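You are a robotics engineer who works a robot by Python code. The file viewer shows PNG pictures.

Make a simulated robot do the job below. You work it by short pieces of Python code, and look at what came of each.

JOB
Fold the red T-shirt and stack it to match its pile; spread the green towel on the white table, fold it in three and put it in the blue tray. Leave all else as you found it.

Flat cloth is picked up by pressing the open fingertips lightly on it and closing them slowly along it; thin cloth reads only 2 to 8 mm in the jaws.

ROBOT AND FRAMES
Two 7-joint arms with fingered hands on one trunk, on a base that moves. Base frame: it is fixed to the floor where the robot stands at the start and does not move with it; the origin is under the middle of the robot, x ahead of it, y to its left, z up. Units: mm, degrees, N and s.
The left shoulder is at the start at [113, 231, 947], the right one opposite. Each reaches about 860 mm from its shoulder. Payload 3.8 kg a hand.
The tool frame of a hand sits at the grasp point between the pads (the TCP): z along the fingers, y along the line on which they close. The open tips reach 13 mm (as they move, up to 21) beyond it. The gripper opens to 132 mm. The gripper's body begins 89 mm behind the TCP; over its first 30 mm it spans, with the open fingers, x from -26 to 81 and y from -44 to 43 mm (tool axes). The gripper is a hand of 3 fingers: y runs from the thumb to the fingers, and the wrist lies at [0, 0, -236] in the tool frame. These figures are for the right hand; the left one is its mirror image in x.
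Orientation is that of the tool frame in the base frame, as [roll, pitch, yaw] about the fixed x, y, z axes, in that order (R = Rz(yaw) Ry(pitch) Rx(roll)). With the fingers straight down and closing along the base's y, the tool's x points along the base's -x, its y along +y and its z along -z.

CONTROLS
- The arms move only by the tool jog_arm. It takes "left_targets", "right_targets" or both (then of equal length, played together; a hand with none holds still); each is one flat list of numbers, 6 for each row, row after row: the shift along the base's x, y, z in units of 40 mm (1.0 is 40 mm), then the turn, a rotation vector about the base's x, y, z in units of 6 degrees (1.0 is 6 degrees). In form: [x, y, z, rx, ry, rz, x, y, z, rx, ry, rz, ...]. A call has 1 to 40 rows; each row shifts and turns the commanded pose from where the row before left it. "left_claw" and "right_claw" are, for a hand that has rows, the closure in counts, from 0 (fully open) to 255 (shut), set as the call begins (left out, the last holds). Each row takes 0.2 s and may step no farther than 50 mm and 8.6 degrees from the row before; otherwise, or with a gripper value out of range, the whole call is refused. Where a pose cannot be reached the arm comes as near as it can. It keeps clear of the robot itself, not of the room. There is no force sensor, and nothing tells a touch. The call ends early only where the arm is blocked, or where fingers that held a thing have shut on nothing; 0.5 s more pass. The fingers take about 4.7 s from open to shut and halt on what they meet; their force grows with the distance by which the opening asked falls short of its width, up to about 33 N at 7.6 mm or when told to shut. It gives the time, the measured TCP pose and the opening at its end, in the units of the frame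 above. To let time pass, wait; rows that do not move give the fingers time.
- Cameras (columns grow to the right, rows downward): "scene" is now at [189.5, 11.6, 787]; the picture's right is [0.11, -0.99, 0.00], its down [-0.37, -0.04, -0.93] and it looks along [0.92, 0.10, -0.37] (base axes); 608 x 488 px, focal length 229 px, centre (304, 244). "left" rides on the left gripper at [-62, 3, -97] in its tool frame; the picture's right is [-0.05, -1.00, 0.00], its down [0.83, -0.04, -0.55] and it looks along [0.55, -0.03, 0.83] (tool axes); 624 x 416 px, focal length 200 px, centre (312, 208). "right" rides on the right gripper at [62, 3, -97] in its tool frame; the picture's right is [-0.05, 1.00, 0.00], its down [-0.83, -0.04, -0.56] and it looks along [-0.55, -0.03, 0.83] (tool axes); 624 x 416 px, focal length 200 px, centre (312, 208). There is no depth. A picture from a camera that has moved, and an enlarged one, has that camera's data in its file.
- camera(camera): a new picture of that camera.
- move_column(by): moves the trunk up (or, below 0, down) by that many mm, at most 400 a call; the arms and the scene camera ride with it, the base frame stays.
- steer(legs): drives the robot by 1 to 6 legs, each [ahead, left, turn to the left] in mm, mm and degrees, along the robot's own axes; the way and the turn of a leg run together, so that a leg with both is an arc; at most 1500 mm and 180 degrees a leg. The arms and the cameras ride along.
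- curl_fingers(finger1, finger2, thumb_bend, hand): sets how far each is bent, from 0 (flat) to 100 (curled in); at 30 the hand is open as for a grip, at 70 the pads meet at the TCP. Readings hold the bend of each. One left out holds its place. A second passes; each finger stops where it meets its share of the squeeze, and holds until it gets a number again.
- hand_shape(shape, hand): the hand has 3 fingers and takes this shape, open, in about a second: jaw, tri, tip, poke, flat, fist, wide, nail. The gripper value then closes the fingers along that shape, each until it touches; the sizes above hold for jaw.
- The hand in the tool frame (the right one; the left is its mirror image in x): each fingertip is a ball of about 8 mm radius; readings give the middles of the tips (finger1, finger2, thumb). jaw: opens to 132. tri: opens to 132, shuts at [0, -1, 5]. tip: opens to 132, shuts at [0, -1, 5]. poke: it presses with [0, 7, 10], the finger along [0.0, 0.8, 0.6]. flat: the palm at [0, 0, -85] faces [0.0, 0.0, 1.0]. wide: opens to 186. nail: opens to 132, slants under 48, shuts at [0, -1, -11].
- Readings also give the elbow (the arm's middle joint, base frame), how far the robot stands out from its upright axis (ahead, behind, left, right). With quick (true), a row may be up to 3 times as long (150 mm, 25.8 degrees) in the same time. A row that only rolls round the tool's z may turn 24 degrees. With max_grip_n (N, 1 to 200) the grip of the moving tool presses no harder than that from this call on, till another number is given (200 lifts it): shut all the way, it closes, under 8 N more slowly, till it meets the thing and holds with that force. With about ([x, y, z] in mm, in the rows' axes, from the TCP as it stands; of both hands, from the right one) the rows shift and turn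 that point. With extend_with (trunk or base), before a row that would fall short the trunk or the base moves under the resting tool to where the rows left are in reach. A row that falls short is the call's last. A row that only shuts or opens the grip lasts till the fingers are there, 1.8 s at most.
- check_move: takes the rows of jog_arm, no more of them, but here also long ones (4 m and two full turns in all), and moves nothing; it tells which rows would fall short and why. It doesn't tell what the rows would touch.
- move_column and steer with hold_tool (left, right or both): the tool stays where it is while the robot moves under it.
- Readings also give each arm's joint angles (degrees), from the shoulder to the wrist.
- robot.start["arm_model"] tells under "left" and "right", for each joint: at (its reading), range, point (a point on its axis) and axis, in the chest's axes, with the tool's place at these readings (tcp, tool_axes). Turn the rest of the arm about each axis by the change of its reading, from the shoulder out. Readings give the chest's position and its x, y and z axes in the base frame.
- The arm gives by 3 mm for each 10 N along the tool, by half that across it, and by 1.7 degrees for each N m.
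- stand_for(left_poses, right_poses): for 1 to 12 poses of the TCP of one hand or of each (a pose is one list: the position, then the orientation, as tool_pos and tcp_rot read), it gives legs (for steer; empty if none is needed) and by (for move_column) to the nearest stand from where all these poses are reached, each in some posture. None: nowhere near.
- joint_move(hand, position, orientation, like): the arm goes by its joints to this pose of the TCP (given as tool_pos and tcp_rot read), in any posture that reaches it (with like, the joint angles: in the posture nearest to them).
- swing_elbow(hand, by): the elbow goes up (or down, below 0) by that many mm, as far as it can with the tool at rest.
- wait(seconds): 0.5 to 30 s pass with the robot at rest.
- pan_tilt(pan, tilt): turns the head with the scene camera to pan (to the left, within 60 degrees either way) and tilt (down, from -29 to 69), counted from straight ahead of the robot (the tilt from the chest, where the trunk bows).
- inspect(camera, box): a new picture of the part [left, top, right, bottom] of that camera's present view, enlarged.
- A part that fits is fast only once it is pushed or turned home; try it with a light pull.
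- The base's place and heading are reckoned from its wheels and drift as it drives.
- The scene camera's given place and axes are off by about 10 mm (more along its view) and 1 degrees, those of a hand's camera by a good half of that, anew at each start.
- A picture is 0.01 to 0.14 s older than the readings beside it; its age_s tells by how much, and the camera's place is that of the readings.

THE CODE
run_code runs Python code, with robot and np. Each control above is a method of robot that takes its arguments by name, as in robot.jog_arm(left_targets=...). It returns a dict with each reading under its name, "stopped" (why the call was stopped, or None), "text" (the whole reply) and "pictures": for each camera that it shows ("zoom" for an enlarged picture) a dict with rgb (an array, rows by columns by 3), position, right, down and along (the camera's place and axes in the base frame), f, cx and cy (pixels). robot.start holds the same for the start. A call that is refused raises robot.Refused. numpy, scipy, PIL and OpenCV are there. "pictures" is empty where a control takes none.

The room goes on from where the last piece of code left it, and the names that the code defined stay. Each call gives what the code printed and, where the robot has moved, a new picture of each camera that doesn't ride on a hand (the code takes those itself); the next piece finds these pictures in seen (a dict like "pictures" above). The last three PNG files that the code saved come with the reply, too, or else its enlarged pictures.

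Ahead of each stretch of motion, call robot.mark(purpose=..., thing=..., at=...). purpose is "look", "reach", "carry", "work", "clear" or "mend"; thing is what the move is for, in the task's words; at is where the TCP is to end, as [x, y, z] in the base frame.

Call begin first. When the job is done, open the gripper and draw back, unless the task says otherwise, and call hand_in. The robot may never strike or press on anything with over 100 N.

Request:
begin()

```text
The code runs in /workdir/runs/start0.
time: 0.0
left_tool_pos: [543.3, 276.1, 971.0]
left_tcp_rot: [179.7, 0.3, 179.9]
left_gripper_width: 132.0
left_shape: jaw
left_bend: [30.0, 30.0, 30.0]
left_fingertips: [[-11.2, 73.6, 4.9], [11.9, 73.6, 4.9], [-0.1, -74.2, 4.2]]
left_joint angles: [162.5, -1.1, 98.9, 82.9, -115.7, -108.4, 37.9]
left_elbow: [349.9, 72.0, 1099.1]
right_tool_pos: [358.3, -93.2, 945.2]
right_tcp_rot: [-179.9, 0.0, -179.7]
right_gripper_width: 132.0
right_shape: jaw
right_bend: [30.0, 30.0, 30.0]
right_fingertips: [[12.4, 74.1, 4.8], [-11.4, 74.4, 5.3], [-0.2, -74.8, 3.4]]
right_joint angles: [153.8, 65.9, -68.7, 118.8, 129.7, -101.1, 2.7]
right_elbow: [351.0, -382.0, 1106.1]
trunk travel left (down, up): [-226.0, 256.0]
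robot x, y, heading: [-3.5, -0.7, 0.1]
stands out: [630.0, 300.0, 360.0, 450.0]
chest position: [68.8, -0.0, 932.2]
chest axes: [[0.8019, 0.0, -0.5975], [0.0, 1.0, 0.0], [0.5975, 0.0, 0.8019]]
head pan, tilt: [6.2, 22.0]
at 0 s; pictures: scene
```

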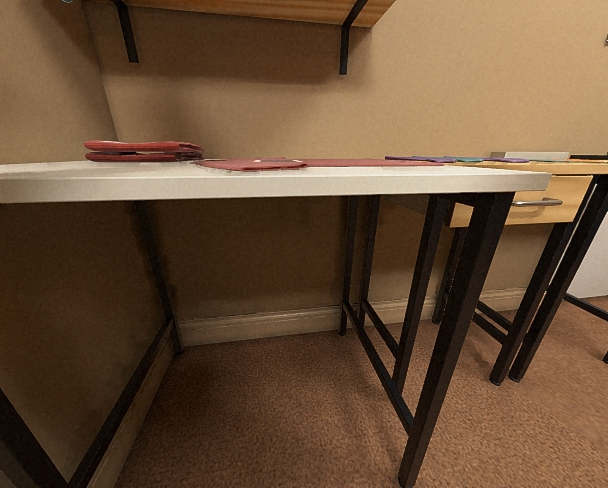

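```python
from PIL import Image
import json
def save(p,name,scale=1):
    im=Image.fromarray(np.asarray(p['rgb']).astype(np.uint8))
    if scale!=1: im=im.resize((int(im.width*scale),int(im.height*scale)),Image.LANCZOS)
    im.save(name)
print(robot.start.keys())
print(json.dumps(robot.start['arm_model'],default=str))
L=robot.camera(camera='left'); R=robot.camera(camera='right')
pl=L['pictures']['left']; pr=R['pictures']['right']
save(pl,'l.png',2); save(pr,'r.png',2)
for p in (pl,pr): print({k:v for k,v in p.items() if k!='rgb'})
print(L['text'])
```

```text
dict_keys(['stopped', 'text', 'time', 'left_tool_pos', 'left_tcp_rot', 'left_gripper_width', 'left_shape', 'left_bend', 'left_fingertips', 'left_joint angles', 'left_elbow', 'right_tool_pos', 'right_tcp_rot', 'right_gripper_width', 'right_shape', 'right_bend', 'right_fingertips', 'right_joint angles', 'right_elbow', 'trunk travel left (down, up)', 'robot x, y, heading', 'stands out', 'chest position', 'chest axes', 'head pan, tilt', 'pictures', 'arm_model'])
{"left": {"at": [162.46, -1.15, 98.92, 82.95, -115.67, -108.36, 37.92], "range": [[-66.0, 170.0], [-23.0, 147.0], [-147.0, 147.0], [2.0, 144.0], [-164.0, 164.0], [-115.0, 115.0], [-172.0, 172.0]], "point": [[20.0, 173.9, 0.0], [26.2, 231.1, 38.1], [53.8, 176.2, 112.7], [125.6, 72.3, 302.1], [159.2, 123.7, 380.6], [214.9, 274.7, 503.4], [248.0, 275.0, 459.4]], "axis": [[0.0, -0.9553, -0.2955], [-0.9535, -0.0891, 0.288], [-0.2861, 0.568, -0.7717], [-0.9272, 0.0389, 0.3724], [-0.2748, -0.7462, -0.6064], [0.6309, -0.6159, 0.4719], [-0.6021, -0.0049, 0.7984]], "slides": [false, false, false, false, false, false, false], "tcp": [357.2, 275.9, 314.6], "tool_axes": [[-0.7985, 0.0018, -0.6021], [-0.0016, 1.0, 0.005], [0.6021, 0.0049, -0.7984]]}, "right": {"at": [153.85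, 65.92, -68.67, 118.8, 129.73, -101.06, 2.71], "range": [[-66.0, 170.0], [-23.0, 147.0], [-147.0, 147.0], [2.0, 144.0], [-164.0, 164.0], [-115.0, 115.0], [-172.0, 172.0]], "point": [[20.0, -173.9, 0.0], [29.0, -231.5, 37.0], [57.1, -284.0, 113.2], [122.2, -382.3, 307.9], [114.6, -291.3, 348.0], [83.1, -93.0, 372.7], [116.0, -93.0, 328.6]], "axis": [[0.0, -0.9553, 0.2955], [0.8976, -0.1302, -0.4211], [0.2907, -0.5431, 0.7878], [-0.9566, -0.1804, 0.2287], [-0.1558, 0.9803, 0.1218], [0.8008, 0.0531, 0.5966], [0.5975, -0.0012, -0.8018]], "slides": [false, false, false, false, false, false, false], "tcp": [224.3, -93.2, 183.2], "tool_axes": [[-0.8018, -0.0059, -0.5975], [-0.004, 1.0, -0.0045], [0.5975, -0.0012, -0.8018]]}}
{'position': array([ 605.6,  279.1, 1069. ]), 'right': array([ 0.0501, -0.9988, -0.0036]), 'down': array([-0.8331, -0.0438,  0.5515]), 'along': array([-0.5509, -0.0247, -0.8342]), 'f': 200.4, 'cx': 312.0, 'cy': 208.0, 'age_s': 0.023}
{'position': array([ 296.3,  -90.1, 1042.8]), 'right': array([ 0.046 ,  0.999 , -0.0023]), 'down': array([ 0.8316, -0.037 ,  0.5541]), 'along': array([ 0.5535, -0.0274, -0.8325]), 'f': 200.4, 'cx': 312.0, 'cy': 208.0, 'age_s': 0.044}
taken
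at 0 s; pictures: l.png, r.png
```

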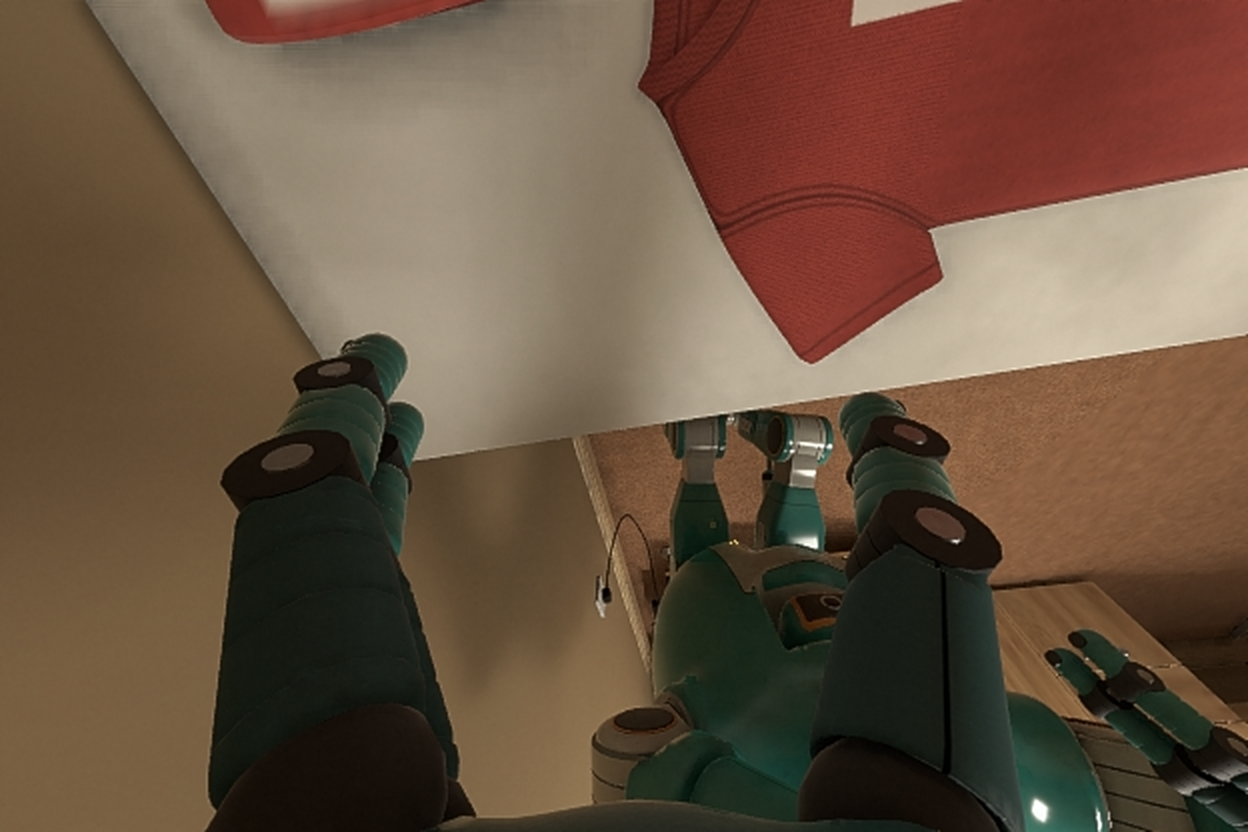

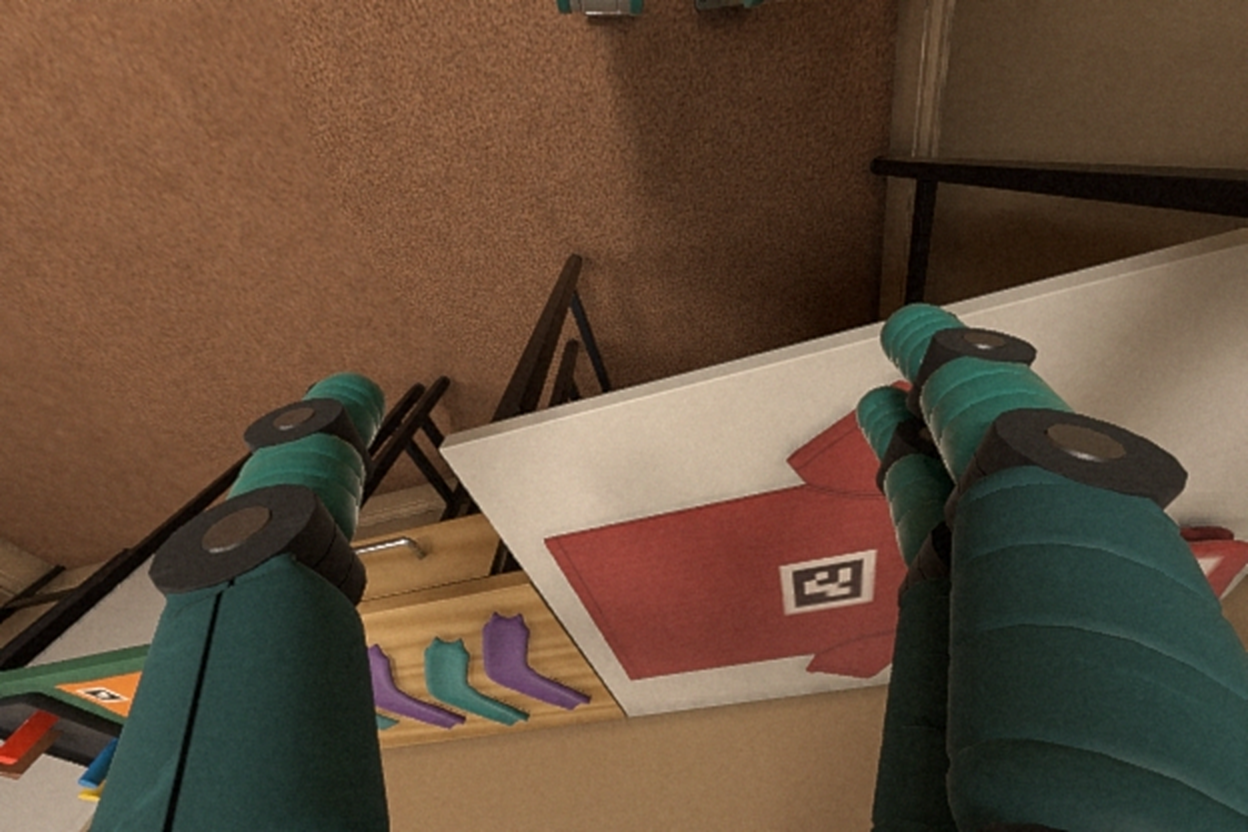

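```python
robot.mark(purpose="look",thing="red T-shirt and its pile",at=[543,276,1220])
r=robot.move_column(by=250)
print(r['text'])
s=robot.camera(camera='scene')['pictures']['scene']
print({k:v for k,v in s.items() if k!='rgb'})
save(s,'s.png',2)
```

```text
time: 3.7
left_tool_pos: [545.1, 275.2, 1217.8]
left_tcp_rot: [179.9, 0.1, 179.9]
left_gripper_width: 132.0
left_shape: jaw
left_bend: [30.0, 30.0, 30.0]
left_fingertips: [[-11.2, 73.6, 4.9], [11.9, 73.6, 4.9], [-0.1, -74.2, 4.2]]
left_joint angles: [125.2, 3.9, 96.9, 56.4, -98.6, -114.8, 52.8]
left_elbow: [311.9, 136.0, 1324.9]
right_tool_pos: [359.9, -93.5, 1192.2]
right_tcp_rot: [180.0, -0.2, -179.5]
right_gripper_width: 132.0
right_shape: jaw
right_bend: [30.0, 30.0, 30.0]
right_fingertips: [[12.4, 74.1, 4.8], [-11.4, 74.4, 5.3], [-0.2, -74.8, 3.4]]
right_joint angles: [107.0, 51.1, -50.5, 104.5, 115.0, -112.9, -5.2]
right_elbow: [311.1, -359.0, 1302.0]
trunk travel left (down, up): [-476.0, 6.0]
robot x, y, heading: [-3.3, -0.7, 0.1]
stands out: [630.0, 280.0, 360.0, 430.0]
chest position: [-12.0, -0.1, 1179.7]
chest axes: [[0.9891, 0.0, -0.1471], [0.0, 1.0, 0.0001], [0.1471, -0.0001, 0.9891]]
head pan, tilt: [6.2, 22.0]
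{'position': array([ 215.2,   11.4, 1068.5]), 'right': array([ 1.083e-01, -9.941e-01, -2.000e-04]), 'down': array([-0.3732, -0.0405, -0.9269]), 'along': array([ 0.9214,  0.1005, -0.3754]), 'f': 228.9, 'cx': 304.0, 'cy': 244.0, 'age_s': 0.021}
at 4 s; pictures: scene, s.png
```

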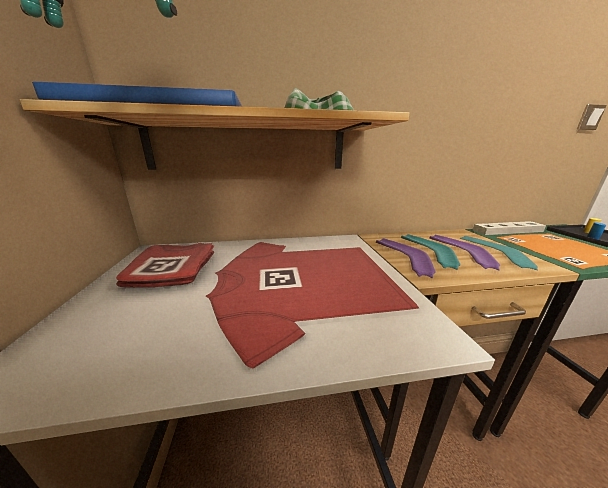

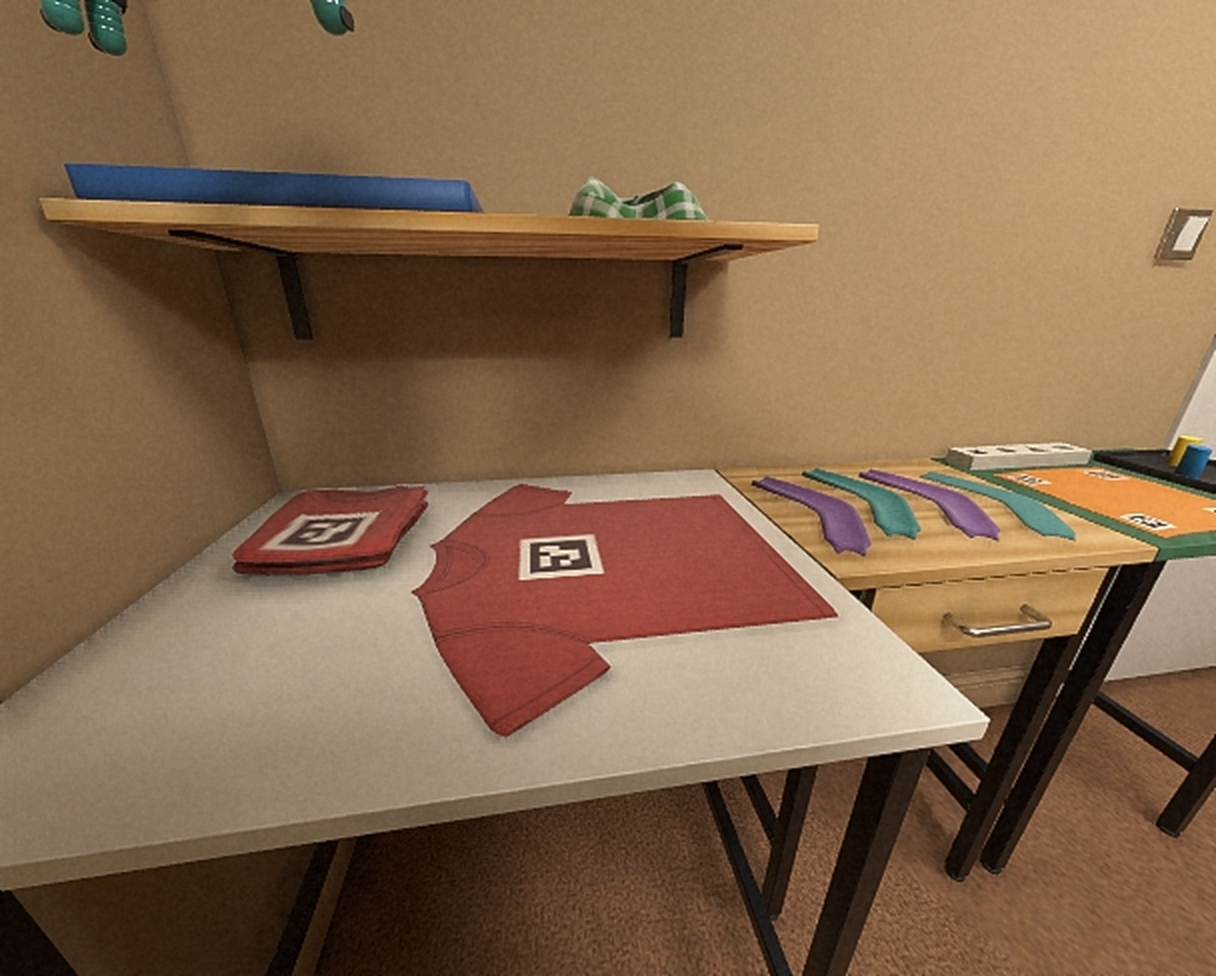

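```python
P={}
P['s0']=robot.start['pictures']['scene']; P['l0']=pl; P['r0']=pr; P['s1']=s
P['l1']=robot.camera(camera='left')['pictures']['left']; P['r1']=robot.camera(camera='right')['pictures']['right']
save(P['l1'],'l.png',2); save(P['r1'],'r.png',2)
z=robot.inspect(camera='scene',box=[105,220,235,310])['pictures']['zoom']
P['z_pile']=z
print({k:v for k,v in z.items() if k!='rgb'}, z['rgb'].shape)
save(z,'z.png',1.5)
```

```text
{'position': array([ 215.2,   11.4, 1068.5]), 'right': array([ 1.083e-01, -9.941e-01, -2.000e-04]), 'down': array([-0.3732, -0.0405, -0.9269]), 'along': array([ 0.9214,  0.1005, -0.3754]), 'f': 1070.5, 'cx': 930.7, 'cy': 145.8, 'age_s': 0.021} (488, 608, 3)
at 4 s; pictures: l.png, r.png, z.png
```

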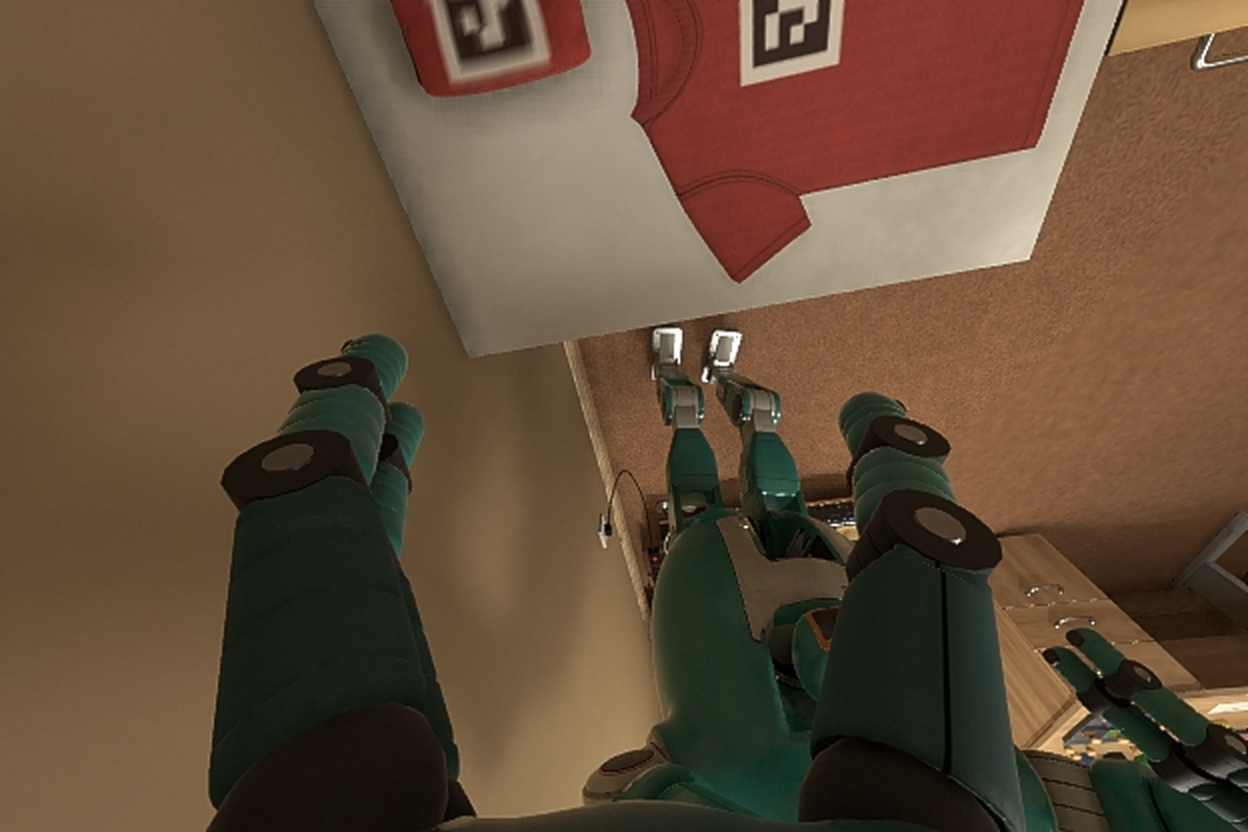

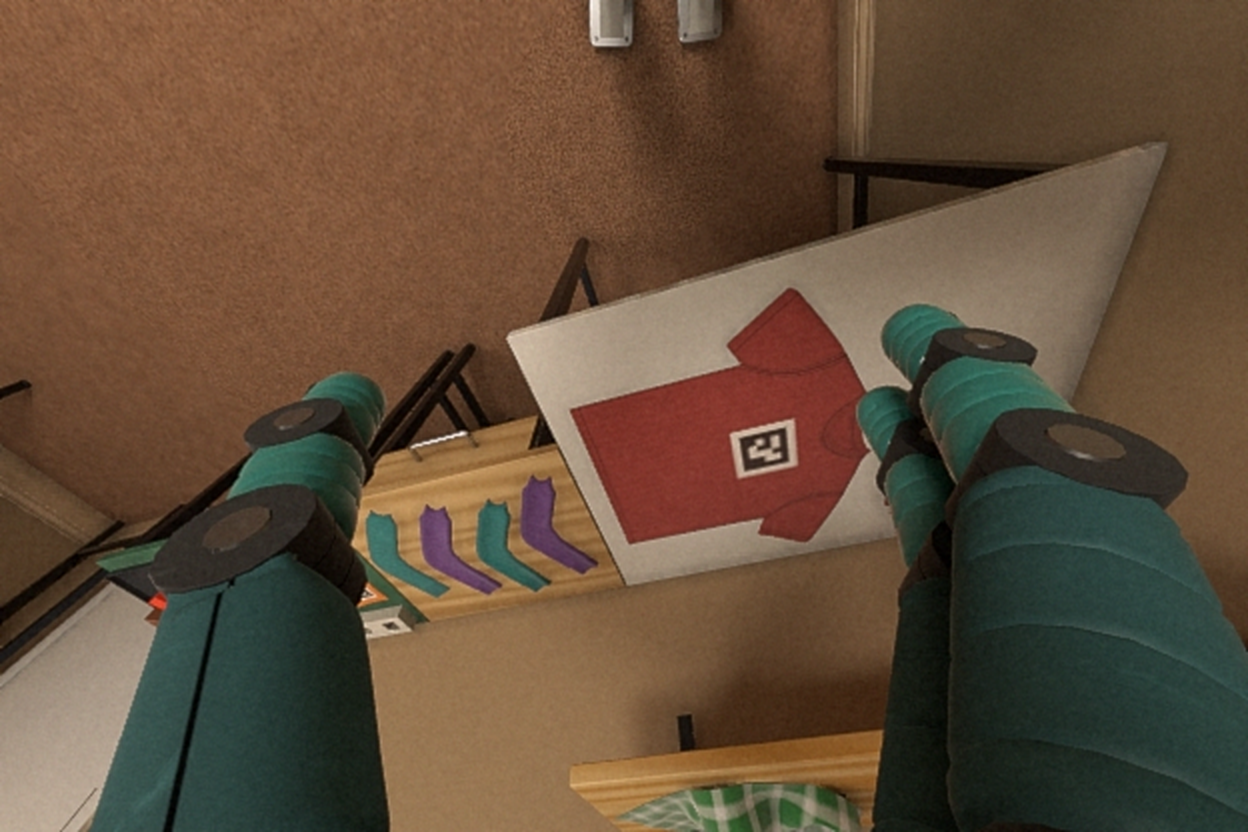

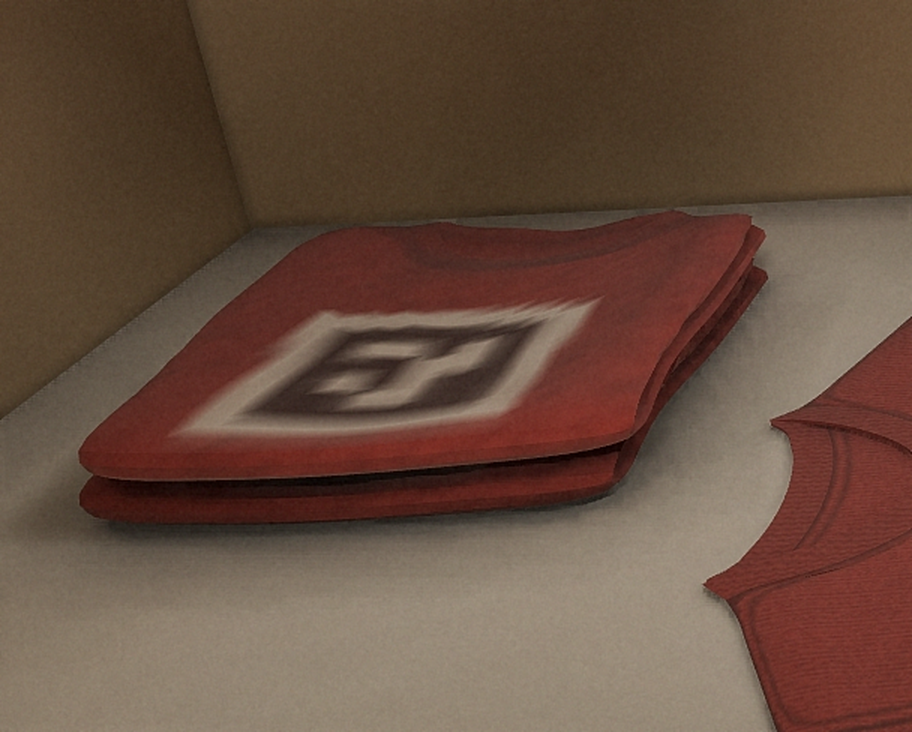

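```python
import cv2
def ray(p,u,v):
    d=np.array(p['along'])+np.array(p['right'])*(u-p['cx'])/p['f']+np.array(p['down'])*(v-p['cy'])/p['f']
    return np.array(p['position'],float), d/np.linalg.norm(d)
def onz(p,u,v,z):
    o,d=ray(p,u,v); return o+d*(z-o[2])/d[2]
def tri(obs):
    A=np.zeros((3,3));b=np.zeros(3)
    rs=[ray(*o) for o in obs]
    for o,d in rs:
        M=np.eye(3)-np.outer(d,d);A+=M;b+=M@o
    x=np.linalg.solve(A,b)
    return x.round(1),[round(float(np.linalg.norm(np.cross(x-o,d))),1) for o,d in rs]
def proj(p,X):
    X=np.asarray(X,float)-np.array(p['position'])
    zc=X@np.array(p['along'])
    return np.stack([p['cx']+p['f']*(X@np.array(p['right']))/zc,p['cy']+p['f']*(X@np.array(p['down']))/zc],-1)
h=lambda k,u,v:(P[k],u/2,v/2)
print('table NR',tri([h('s1',989,720),h('l1',1030,259),h('r1',508,338),h('r0',441,446)]))
print('table NL',tri([h('l1',469,357),h('r1',1167,143)]))
print('table FR',tri([h('s1',716,470),h('r1',625,585),h('r0',627,716)]))
print('sleeve tip',tri([h('s1',503,737),h('l1',739,282),h('r1',791,288),h('l0',810,363)]))
print('sleeve low',tri([h('s1',610,667),h('l1',811,224),h('r1',728,346),h('l0',943,276),h('r0',787,460)]))
print('hem near',tri([h('s1',838,616),h('l1',1035,147),h('r1',570,410),h('r0',545,539)]))
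print('hem far',tri([h('s1',722,495),h('r1',630,544),h('r0',632,680)]))
print('neck near',tri([h('s1',412,592),h('l1',632,117),h('l0',638,86)]))
```

```text
table NR (array([ 513.2, -264.3,  757.6]), [4.0, 0.8, 2.3, 2.5])
table NL (array([320.9, 510.7, 746.3]), [5.8, 5.8])
table FR (array([1110.3, -119.9,  751.8]), [8.0, 5.6, 3.6])
sleeve tip (array([461.3, 117.6, 758.9]), [2.5, 4.3, 5.3, 3.5])
sleeve low (array([538.1,  43.8, 763. ]), [1.5, 4.2, 4.3, 3.8, 2.4])
hem near (array([ 633.3, -188.8,  763.2]), [3.0, 0.7, 2.4, 0.8])
hem far (array([ 955.5, -107.3,  762.2]), [2.7, 1.4, 2.0])
neck near (array([635.5, 276.3, 761. ]), [8.4, 4.6, 3.9])
at 4 s; pictures: none, as the robot has not moved
```

```python
from PIL import ImageDraw
# table frame: a = depth (toward wall), b = to the left
def ortho(p,z,x0,x1,y0,y1,res=1.0,grid=100,TH=0.0,org=(0,0)):
    c,s_=np.cos(np.radians(TH)),np.sin(np.radians(TH))
    xs=np.arange(x1,x0,-res); ys=np.arange(y1,y0,-res)
    A,B=np.meshgrid(xs,ys,indexing='ij')
    X=np.stack([org[0]+A*c-B*s_,org[1]+A*s_+B*c,np.full_like(A,z,dtype=float)],-1)
    uv=proj(p,X).astype(np.float32)
    zc=(X-np.array(p['position']))@np.array(p['along'])
    im=cv2.remap(np.asarray(p['rgb']).astype(np.uint8),uv[...,0]-0.5,uv[...,1]-0.5,cv2.INTER_CUBIC)
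    im[zc<0]=0
    im=Image.fromarray(im); d=ImageDraw.Draw(im,'RGBA')
    if grid:
        for x in range(int(np.ceil(x0/grid))*grid,int(x1)+1,grid):
            r_=(x1-x)/res; d.line([(0,r_),(im.width,r_)],fill=(0,255,255,90)); d.text((2,r_+1),str(x),fill=(255,255,0,255))
        for y in range(int(np.ceil(y0/grid))*grid,int(y1)+1,grid):
            c_=(y1-y)/res; d.line([(c_,0),(c_,im.height)],fill=(0,255,255,90)); d.text((c_+2,2),str(y),fill=(255,255,0,255))
    return im
ortho(P['s1'],760,250,1200,-350,700).save('o1.png')
ortho(P['l1'],760,250,1200,-350,700).save('o2.png')
ortho(P['r1'],760,250,1200,-350,700).save('o3.png')
```

```text
at 4 s; pictures: o1.png, o2.png, o3.png
```

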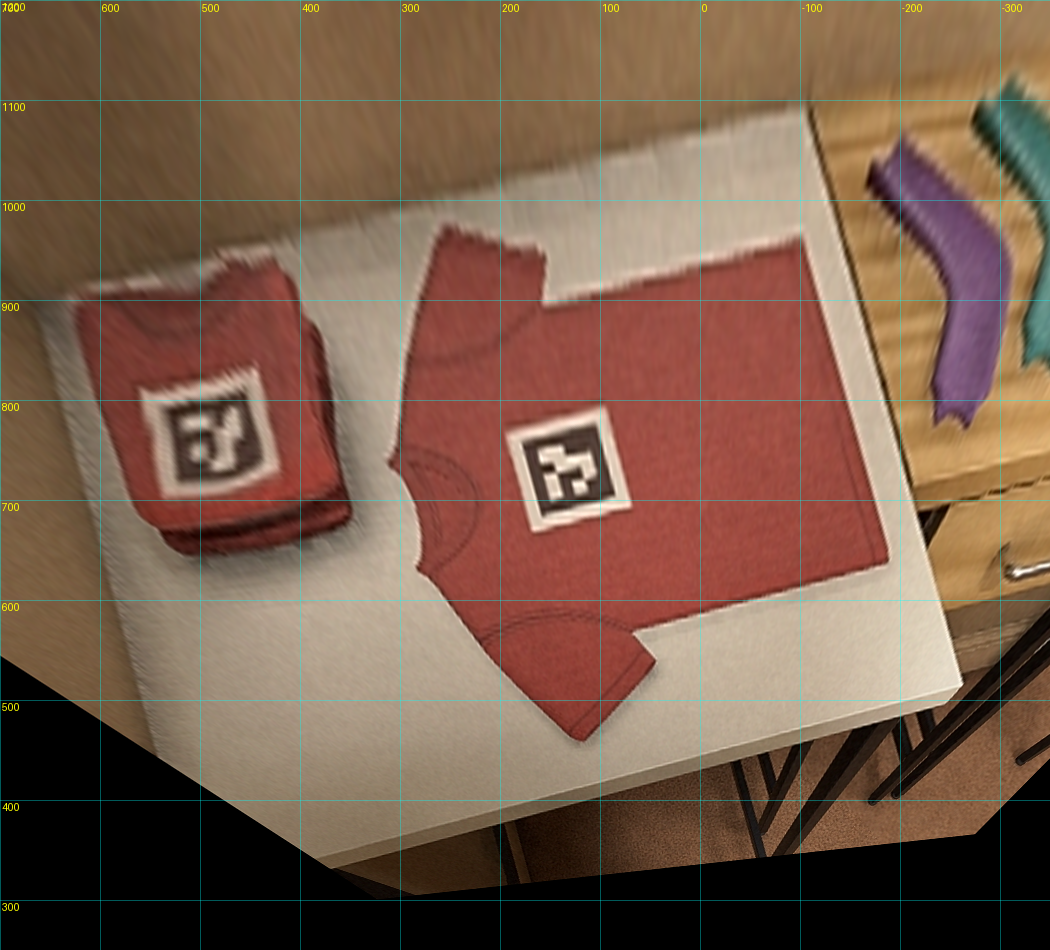

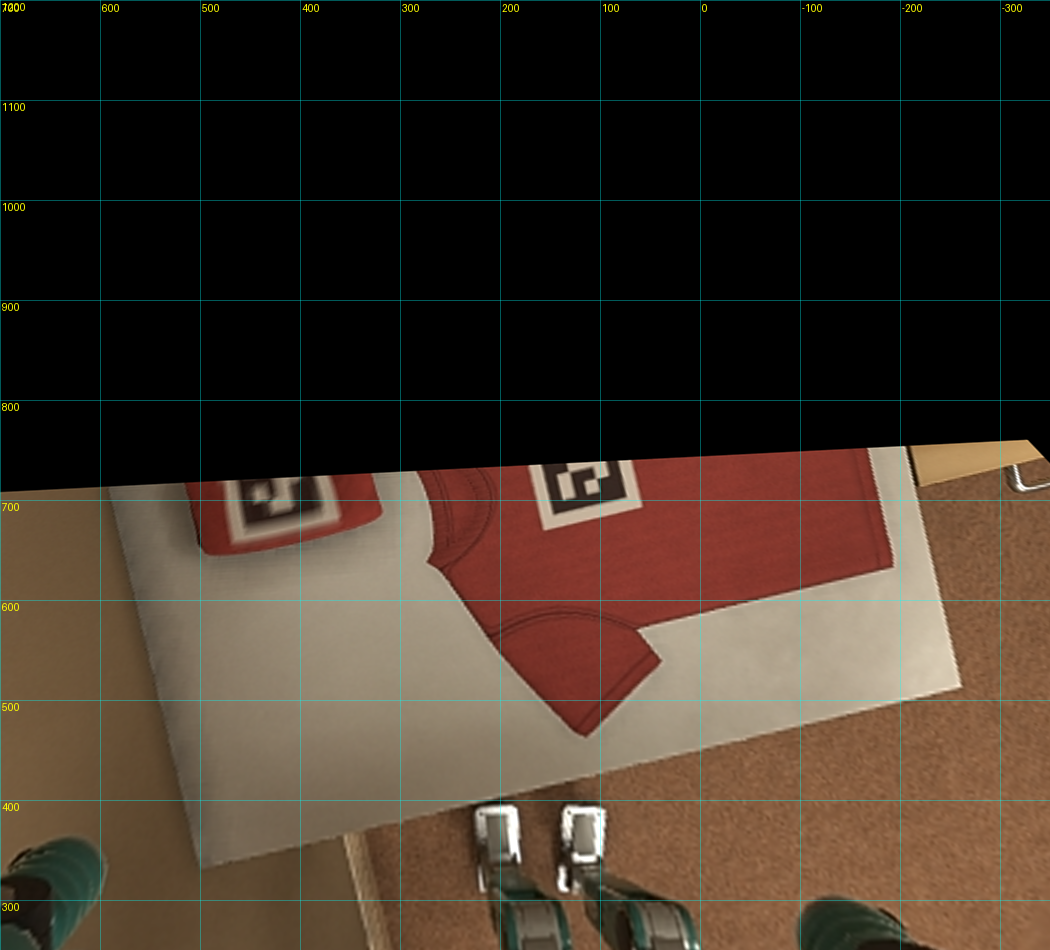

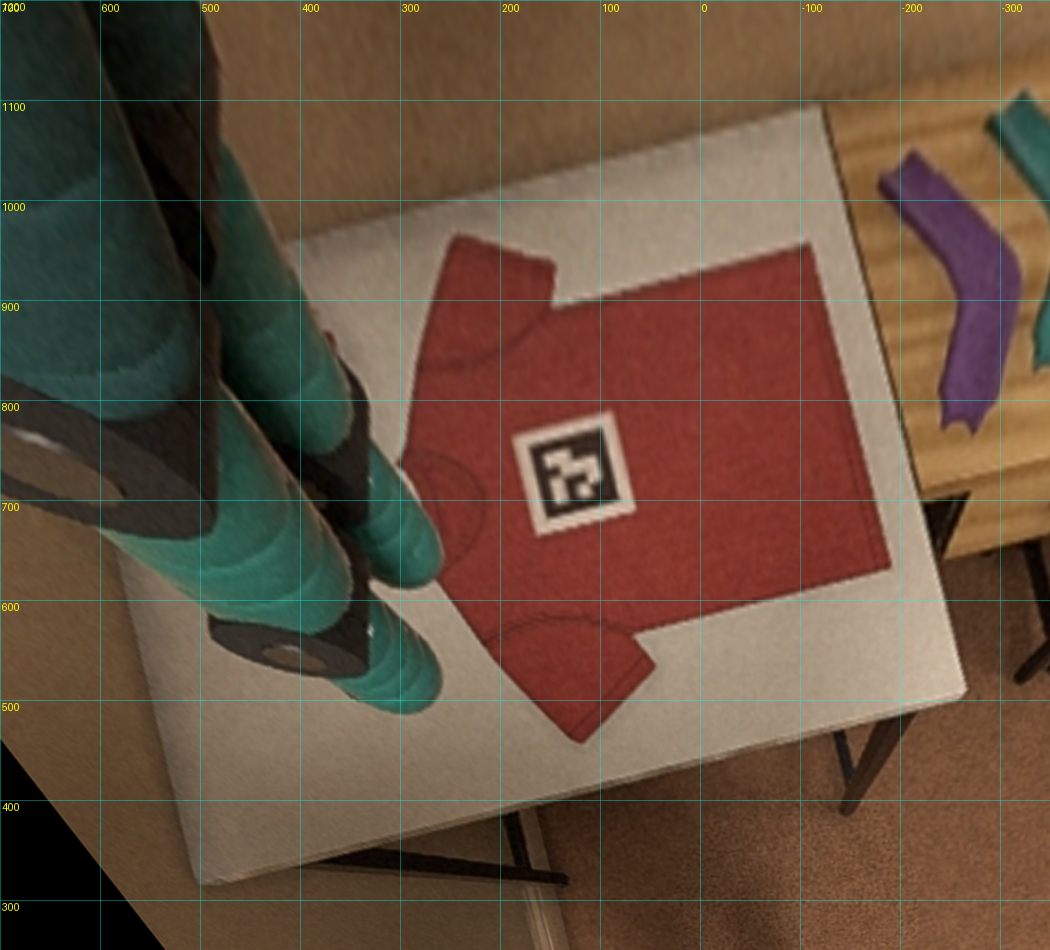

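```python
TH=13.5
cT,sT=np.cos(np.radians(TH)),np.sin(np.radians(TH))
RT=np.array([[cT,-sT,0],[sT,cT,0],[0,0,1]])
def W(a,b,z): return RT@np.array([a,b,z],float)
def T(X): return (RT.T@np.asarray(X,float)).round(1)
z2=robot.inspect(camera='scene',box=[195,230,335,330])['pictures']['zoom']; P['z_shirt']=z2
ortho(P['z_pile'],795,660,1040,80,450,res=0.4,grid=50,TH=TH).save('o1.png')
ortho(z2,760,560,960,-150,200,res=0.4,grid=50,TH=TH).save('o2.png')
z3=robot.inspect(camera='scene',box=[270,70,370,140])['pictures']['zoom']; P['z_towel']=z3
save(z3,'z.png',1.5)
```

```text
at 4 s; pictures: o1.png, o2.png, z.png
```

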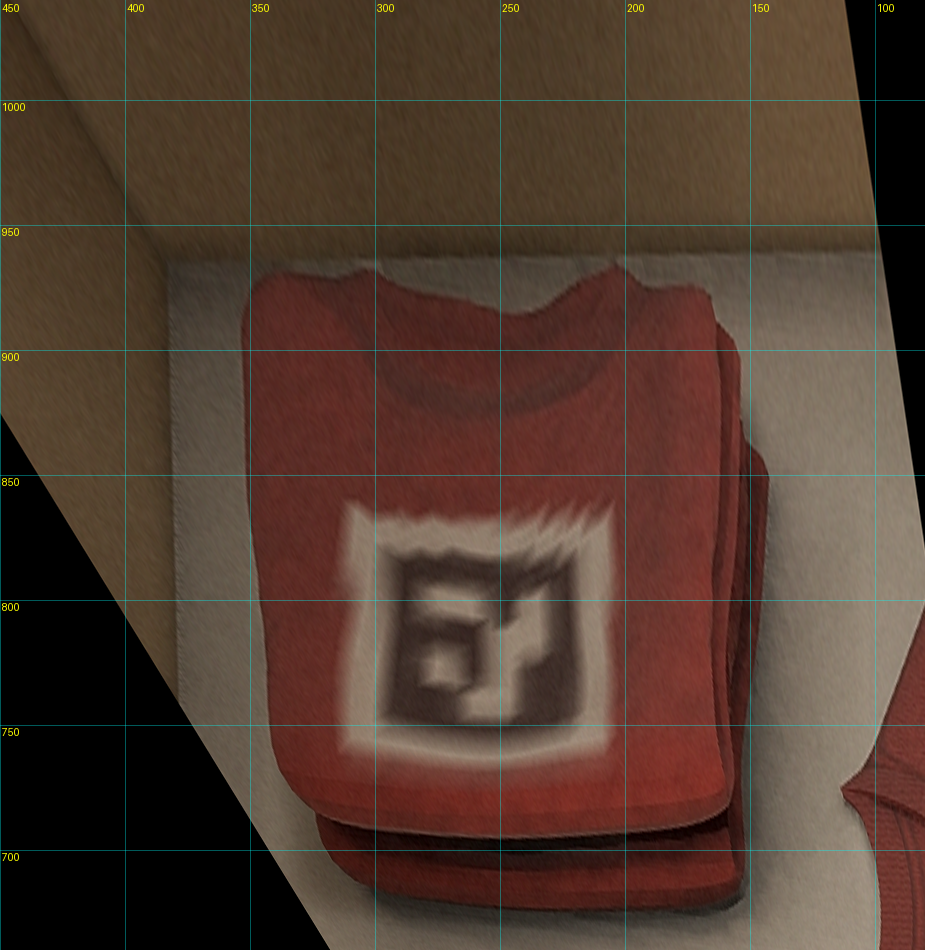

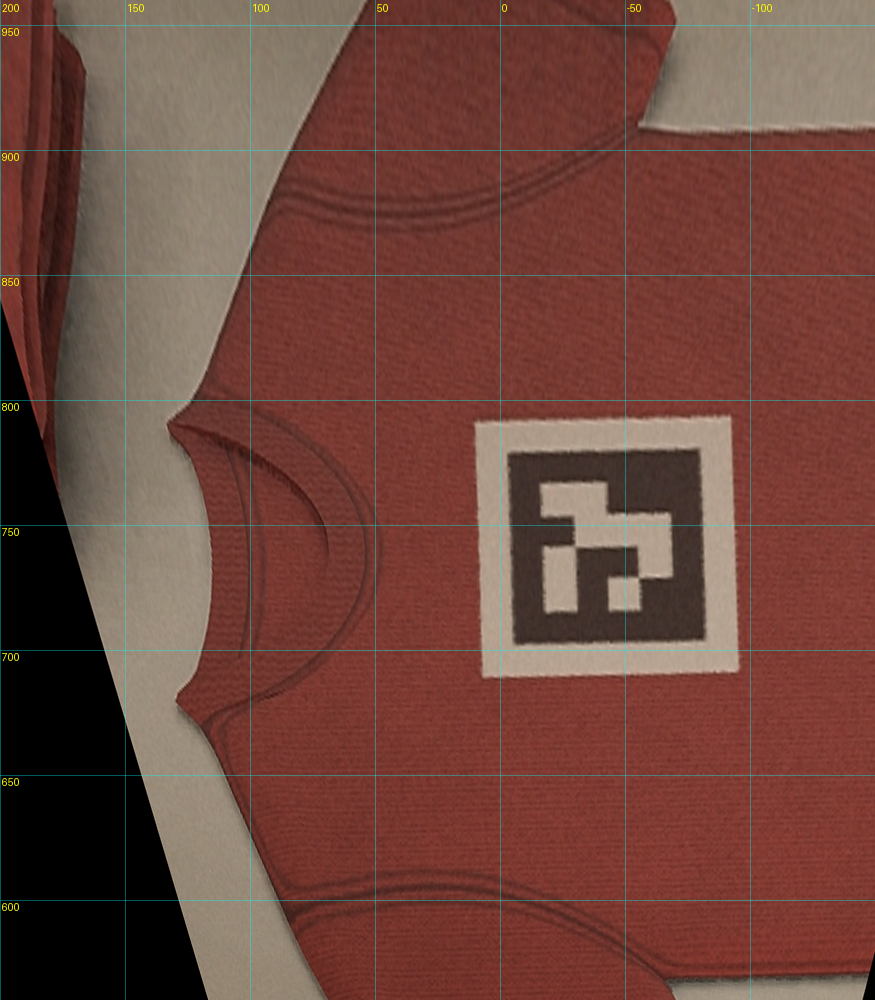

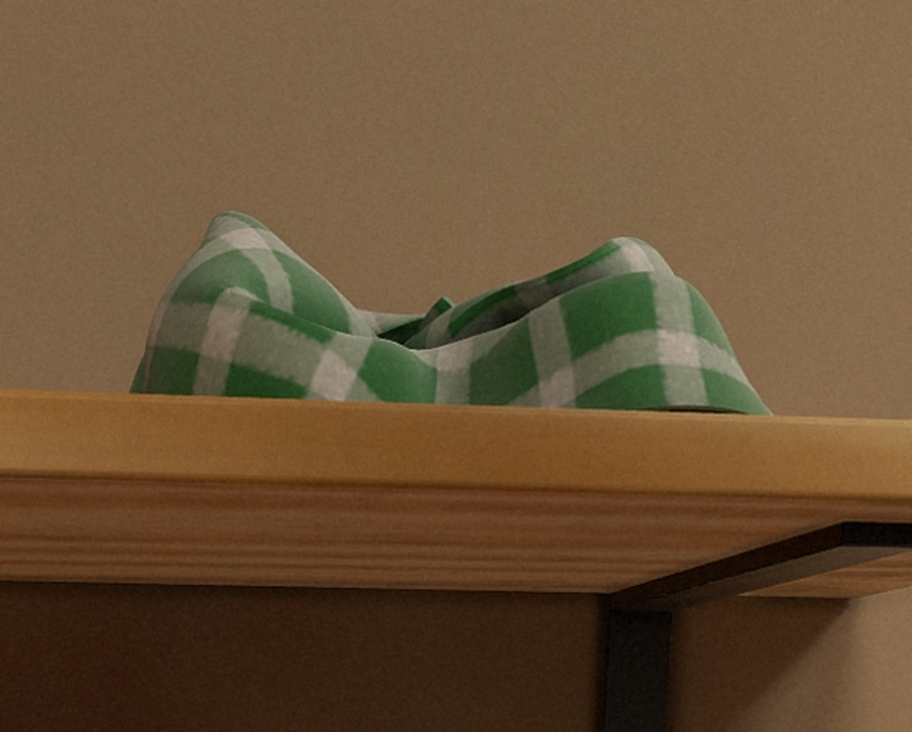

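```python
def ona(p,u,v,a):
    o,d=ray(p,u,v); n=RT[:,0]; return o+d*(a-o@n)/(d@n)
x,e=tri([h('s1',818,225),h('r1',572,790)]);print('shelf FR top',T(x),e)
x,e=tri([h('s1',817,242),h('r1',570,766)]);print('shelf FR bot',T(x),e)
print('shelf back R bottom on wall',T(ona(P['s1'],364,130.5,1042)), T(ona(P['s0'],373,27,1042)))
x,e=tri([h('s1',676,337),(P['s0'],343,74),h('r1',684,715)]);print('bracket R bottom',T(x),e)
x,e=tri([h('s1',303,339),(P['s0'],134,62)]);print('bracket L bottom',T(x),e)
for nm,u,v in [('FLtop',40,198),('FLbot',47,219),('FRtop',818,225),('FRbot',817,242),('trayTL',65,164),('trayTR',470,181),('towelL',570,214),('towelR',707,219),('towel top',592,178)]:
    print(nm,T(ona(P['s1'],u/2,v/2,740)))
# pile
x,e=tri([(P['z_pile'],80/1.5,455/1.5),h('l1',424,92),h('l0',225,35)]);print('pile NL',T(x),e)
x,e=tri([(P['z_pile'],632/1.5,435/1.5),h('l1',590,58)]);print('pile NR',T(x),e)
x,e=tri([(P['z_pile'],168/1.5,435/1.5),h('l1',452,82),h('l0',272,16)]);print('print NL',T(x),e)
x,e=tri([(P['z_pile'],505/1.5,412/1.5),h('l1',552,63)]);print('print NR',T(x),e)
for u,v in [(86,143),(200,146),(86,160),(200,159)]:
    print(T(ona(P['s0'],u,v,735)))
z4=robot.inspect(camera='scene',box=[10,60,250,180])['pictures']['zoom']; P['z_tray']=z4; save(z4,'z.png',2)
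z5=robot.inspect(camera='right',box=[270,340,470,416])['pictures']['zoom']; save(z5,'z2.png',1.5)
```

```text
shelf FR top [ 798.6 -367.  1154. ] [0.5, 0.5]
shelf FR bot [ 795.5 -368.9 1135.3] [2.0, 2.0]
shelf back R bottom on wall [1042.  -350.  1133.7] [1042.  -352.7 1136.3]
bracket R bottom [1038.2 -269.5 1012.9] [3.8, 3.6, 7.0]
bracket L bottom [1013.7  335.6 1016. ] [1.3, 1.3]
FLtop [ 740.   396.6 1153.8]
FLbot [ 740.   397.7 1137.7]
FRtop [ 740.  -333.8 1145.6]
FRbot [ 740.  -335.6 1129.5]
trayTL [ 740.   367.  1179.7]
trayTR [ 740.    26.3 1176.2]
towelL [ 740.   -68.3 1150.7]
towelR [ 740.  -210.3 1148.9]
towel top [ 740.   -90.8 1181.8]
pile NL [739.2 329.4 789. ] [12.0, 6.8, 5.2]
pile NR [733.2 155.7 789.6] [7.0, 7.0]
print NL [739.2 297.6 795.2] [14.4, 8.8, 5.6]
print NR [733.9 193.8 801. ] [8.6, 8.6]
[735.  333.9 802.6]
[735.  117.9 797.7]
[735.  344.2 770.9]
[735.  122.1 772. ]
at 4 s; pictures: z.png, z2.png
```

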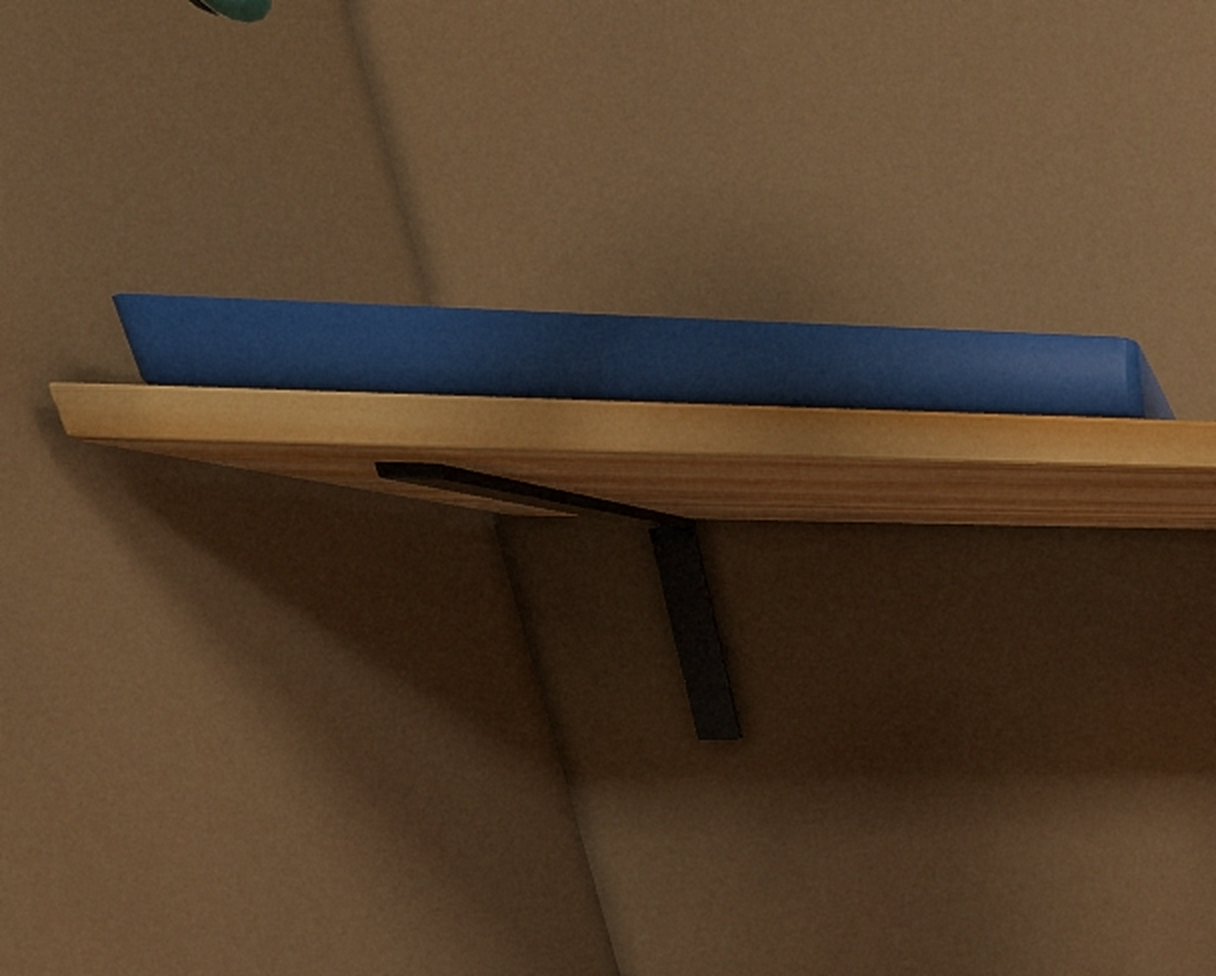

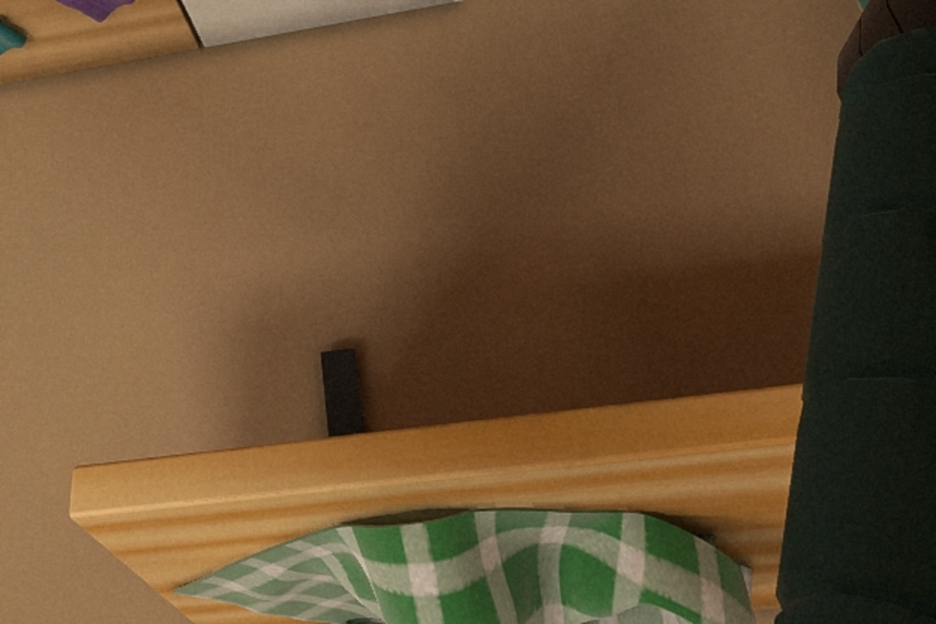

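```python
def zoomat(cam,u,v,half=None):
    Wd,Hd=(608,488) if cam=='scene' else (624,416)
    w=Wd/6/2; hh=Hd/6/2
    l=min(max(u-w,0),Wd-2*w); t=min(max(v-hh,0),Hd-2*hh)
    return robot.inspect(camera=cam,box=[int(l),int(t),int(l)+int(2*w),int(t)+int(2*hh)])['pictures']['zoom']
def conv(pz,p,u,v):
    return p['cx']+(u-pz['cx'])*p['f']/pz['f'], p['cy']+(v-pz['cy'])*p['f']/pz['f']
def refine(p,u,v,win):
    g=cv2.GaussianBlur(np.asarray(p['rgb']).astype(np.float32)[...,1],(0,0),1.0 if win>6 else 0.5)
    c=np.array([[[u-0.5,v-0.5]]],np.float32)
    cv2.cornerSubPix(g,c,(win,win),(-1,-1),(cv2.TERM_CRITERIA_EPS+cv2.TERM_CRITERIA_MAX_ITER,50,0.01))
    return c[0,0]+0.5
feat={
'tNR':{'s1':(989,720),'l1':(1030,259),'r1':(508,338),'r0':(441,446),'s0':(1102,347)},
'tNL':{'l1':(469,357),'r1':(1165,146)},
'tFR':{'s1':(716,470),'r1':(625,585),'r0':(627,716)},
'slv':{'s1':(503,737),'l1':(739,282),'r1':(791,288),'l0':(810,363)},
'slw':{'s1':(610,667),'l1':(811,224),'r1':(728,346),'l0':(943,276),'r0':(787,460)},
'pit':{'s1':(590,644),'l1':(800,195),'r1':(741,365),'l0':(930,229),'r0':(805,484)},
'hemN':{'s1':(838,616),'l1':(1035,147),'r1':(570,410),'r0':(545,539)},
'hemF':{'s1':(722,495),'r1':(630,544),'r0':(632,680)},
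'neckN':{'s1':(412,592),'l1':(632,117),'l0':(638,86)},
'mNL':{'s1':(519,580),'l1':(741,86),'r1':(795,418),'l0':(851,28),'r0':(876,549)},
'mNR':{'s1':(604,574),'l1':(839,65),'r1':(730,434),'r0':(779,566)},
'mFL':{'s1':(520,538),'r1':(797,466),'r0':(873,601)},
'mFR':{'s1':(594,534),'r1':(737,479),'r0':(785,615)},
}
cams={'s':'scene','l':'left','r':'right'}
OBS=[];tiles=[]
for f_,d in feat.items():
    for k,(u,v) in d.items():
        u/=2;v/=2;p=P[k]
        if k[1]=='1':
            pz=zoomat(cams[k[0]],u,v); uz,vz=conv(p,pz,u,v); q=refine(pz,uz,vz,14); uu,vv=conv(pz,p,*q)
            im=Image.fromarray(pz['rgb']).crop((int(q[0])-45,int(q[1])-45,int(q[0])+45,int(q[1])+45))
        else:
            q=refine(p,u,v,3) if k!='s0' else (u,v); uu,vv=q
            im=Image.fromarray(p['rgb']).resize((p['rgb'].shape[1]*6,p['rgb'].shape[0]*6),Image.BICUBIC).crop((int(uu*6)-45,int(vv*6)-45,int(uu*6)+45,int(vv*6)+45))
        dd=ImageDraw.Draw(im); dd.ellipse((43,43,47,47),outline=(0,255,0)); dd.text((1,1),f_+' '+k,fill=(0,255,255))
        tiles.append(im); OBS.append((f_,k,float(uu),float(vv)))
def sheet(tiles,n=10):
    w,h_=tiles[0].size; S=Image.new('RGB',(w*n,h_*((len(tiles)+n-1)//n)))
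    for i,t in enumerate(tiles): S.paste(t,((i%n)*w,(i//n)*h_))
    return S
S=sheet(tiles); S.resize((S.width*3//2,S.height*3//2)).save('t.png')
c=robot.check_move(left_targets=[0,0,-5,0,0,0]); print(c)
```

```text
{'stopped': None, 'text': 'every row is in reach\nleft fingertips at the last pose, as now bent (base frame): [[555.0, 350.0, 1017.0], [531.0, 350.0, 1016.0], [543.0, 201.0, 1017.0]]', 'every row is in reach': '', 'left fingertips at the last pose, as now bent (base frame)': [[555.0, 350.0, 1017.0], [531.0, 350.0, 1016.0], [543.0, 201.0, 1017.0]], 'pictures': {}}
at 4 s; pictures: scene, t.png
```

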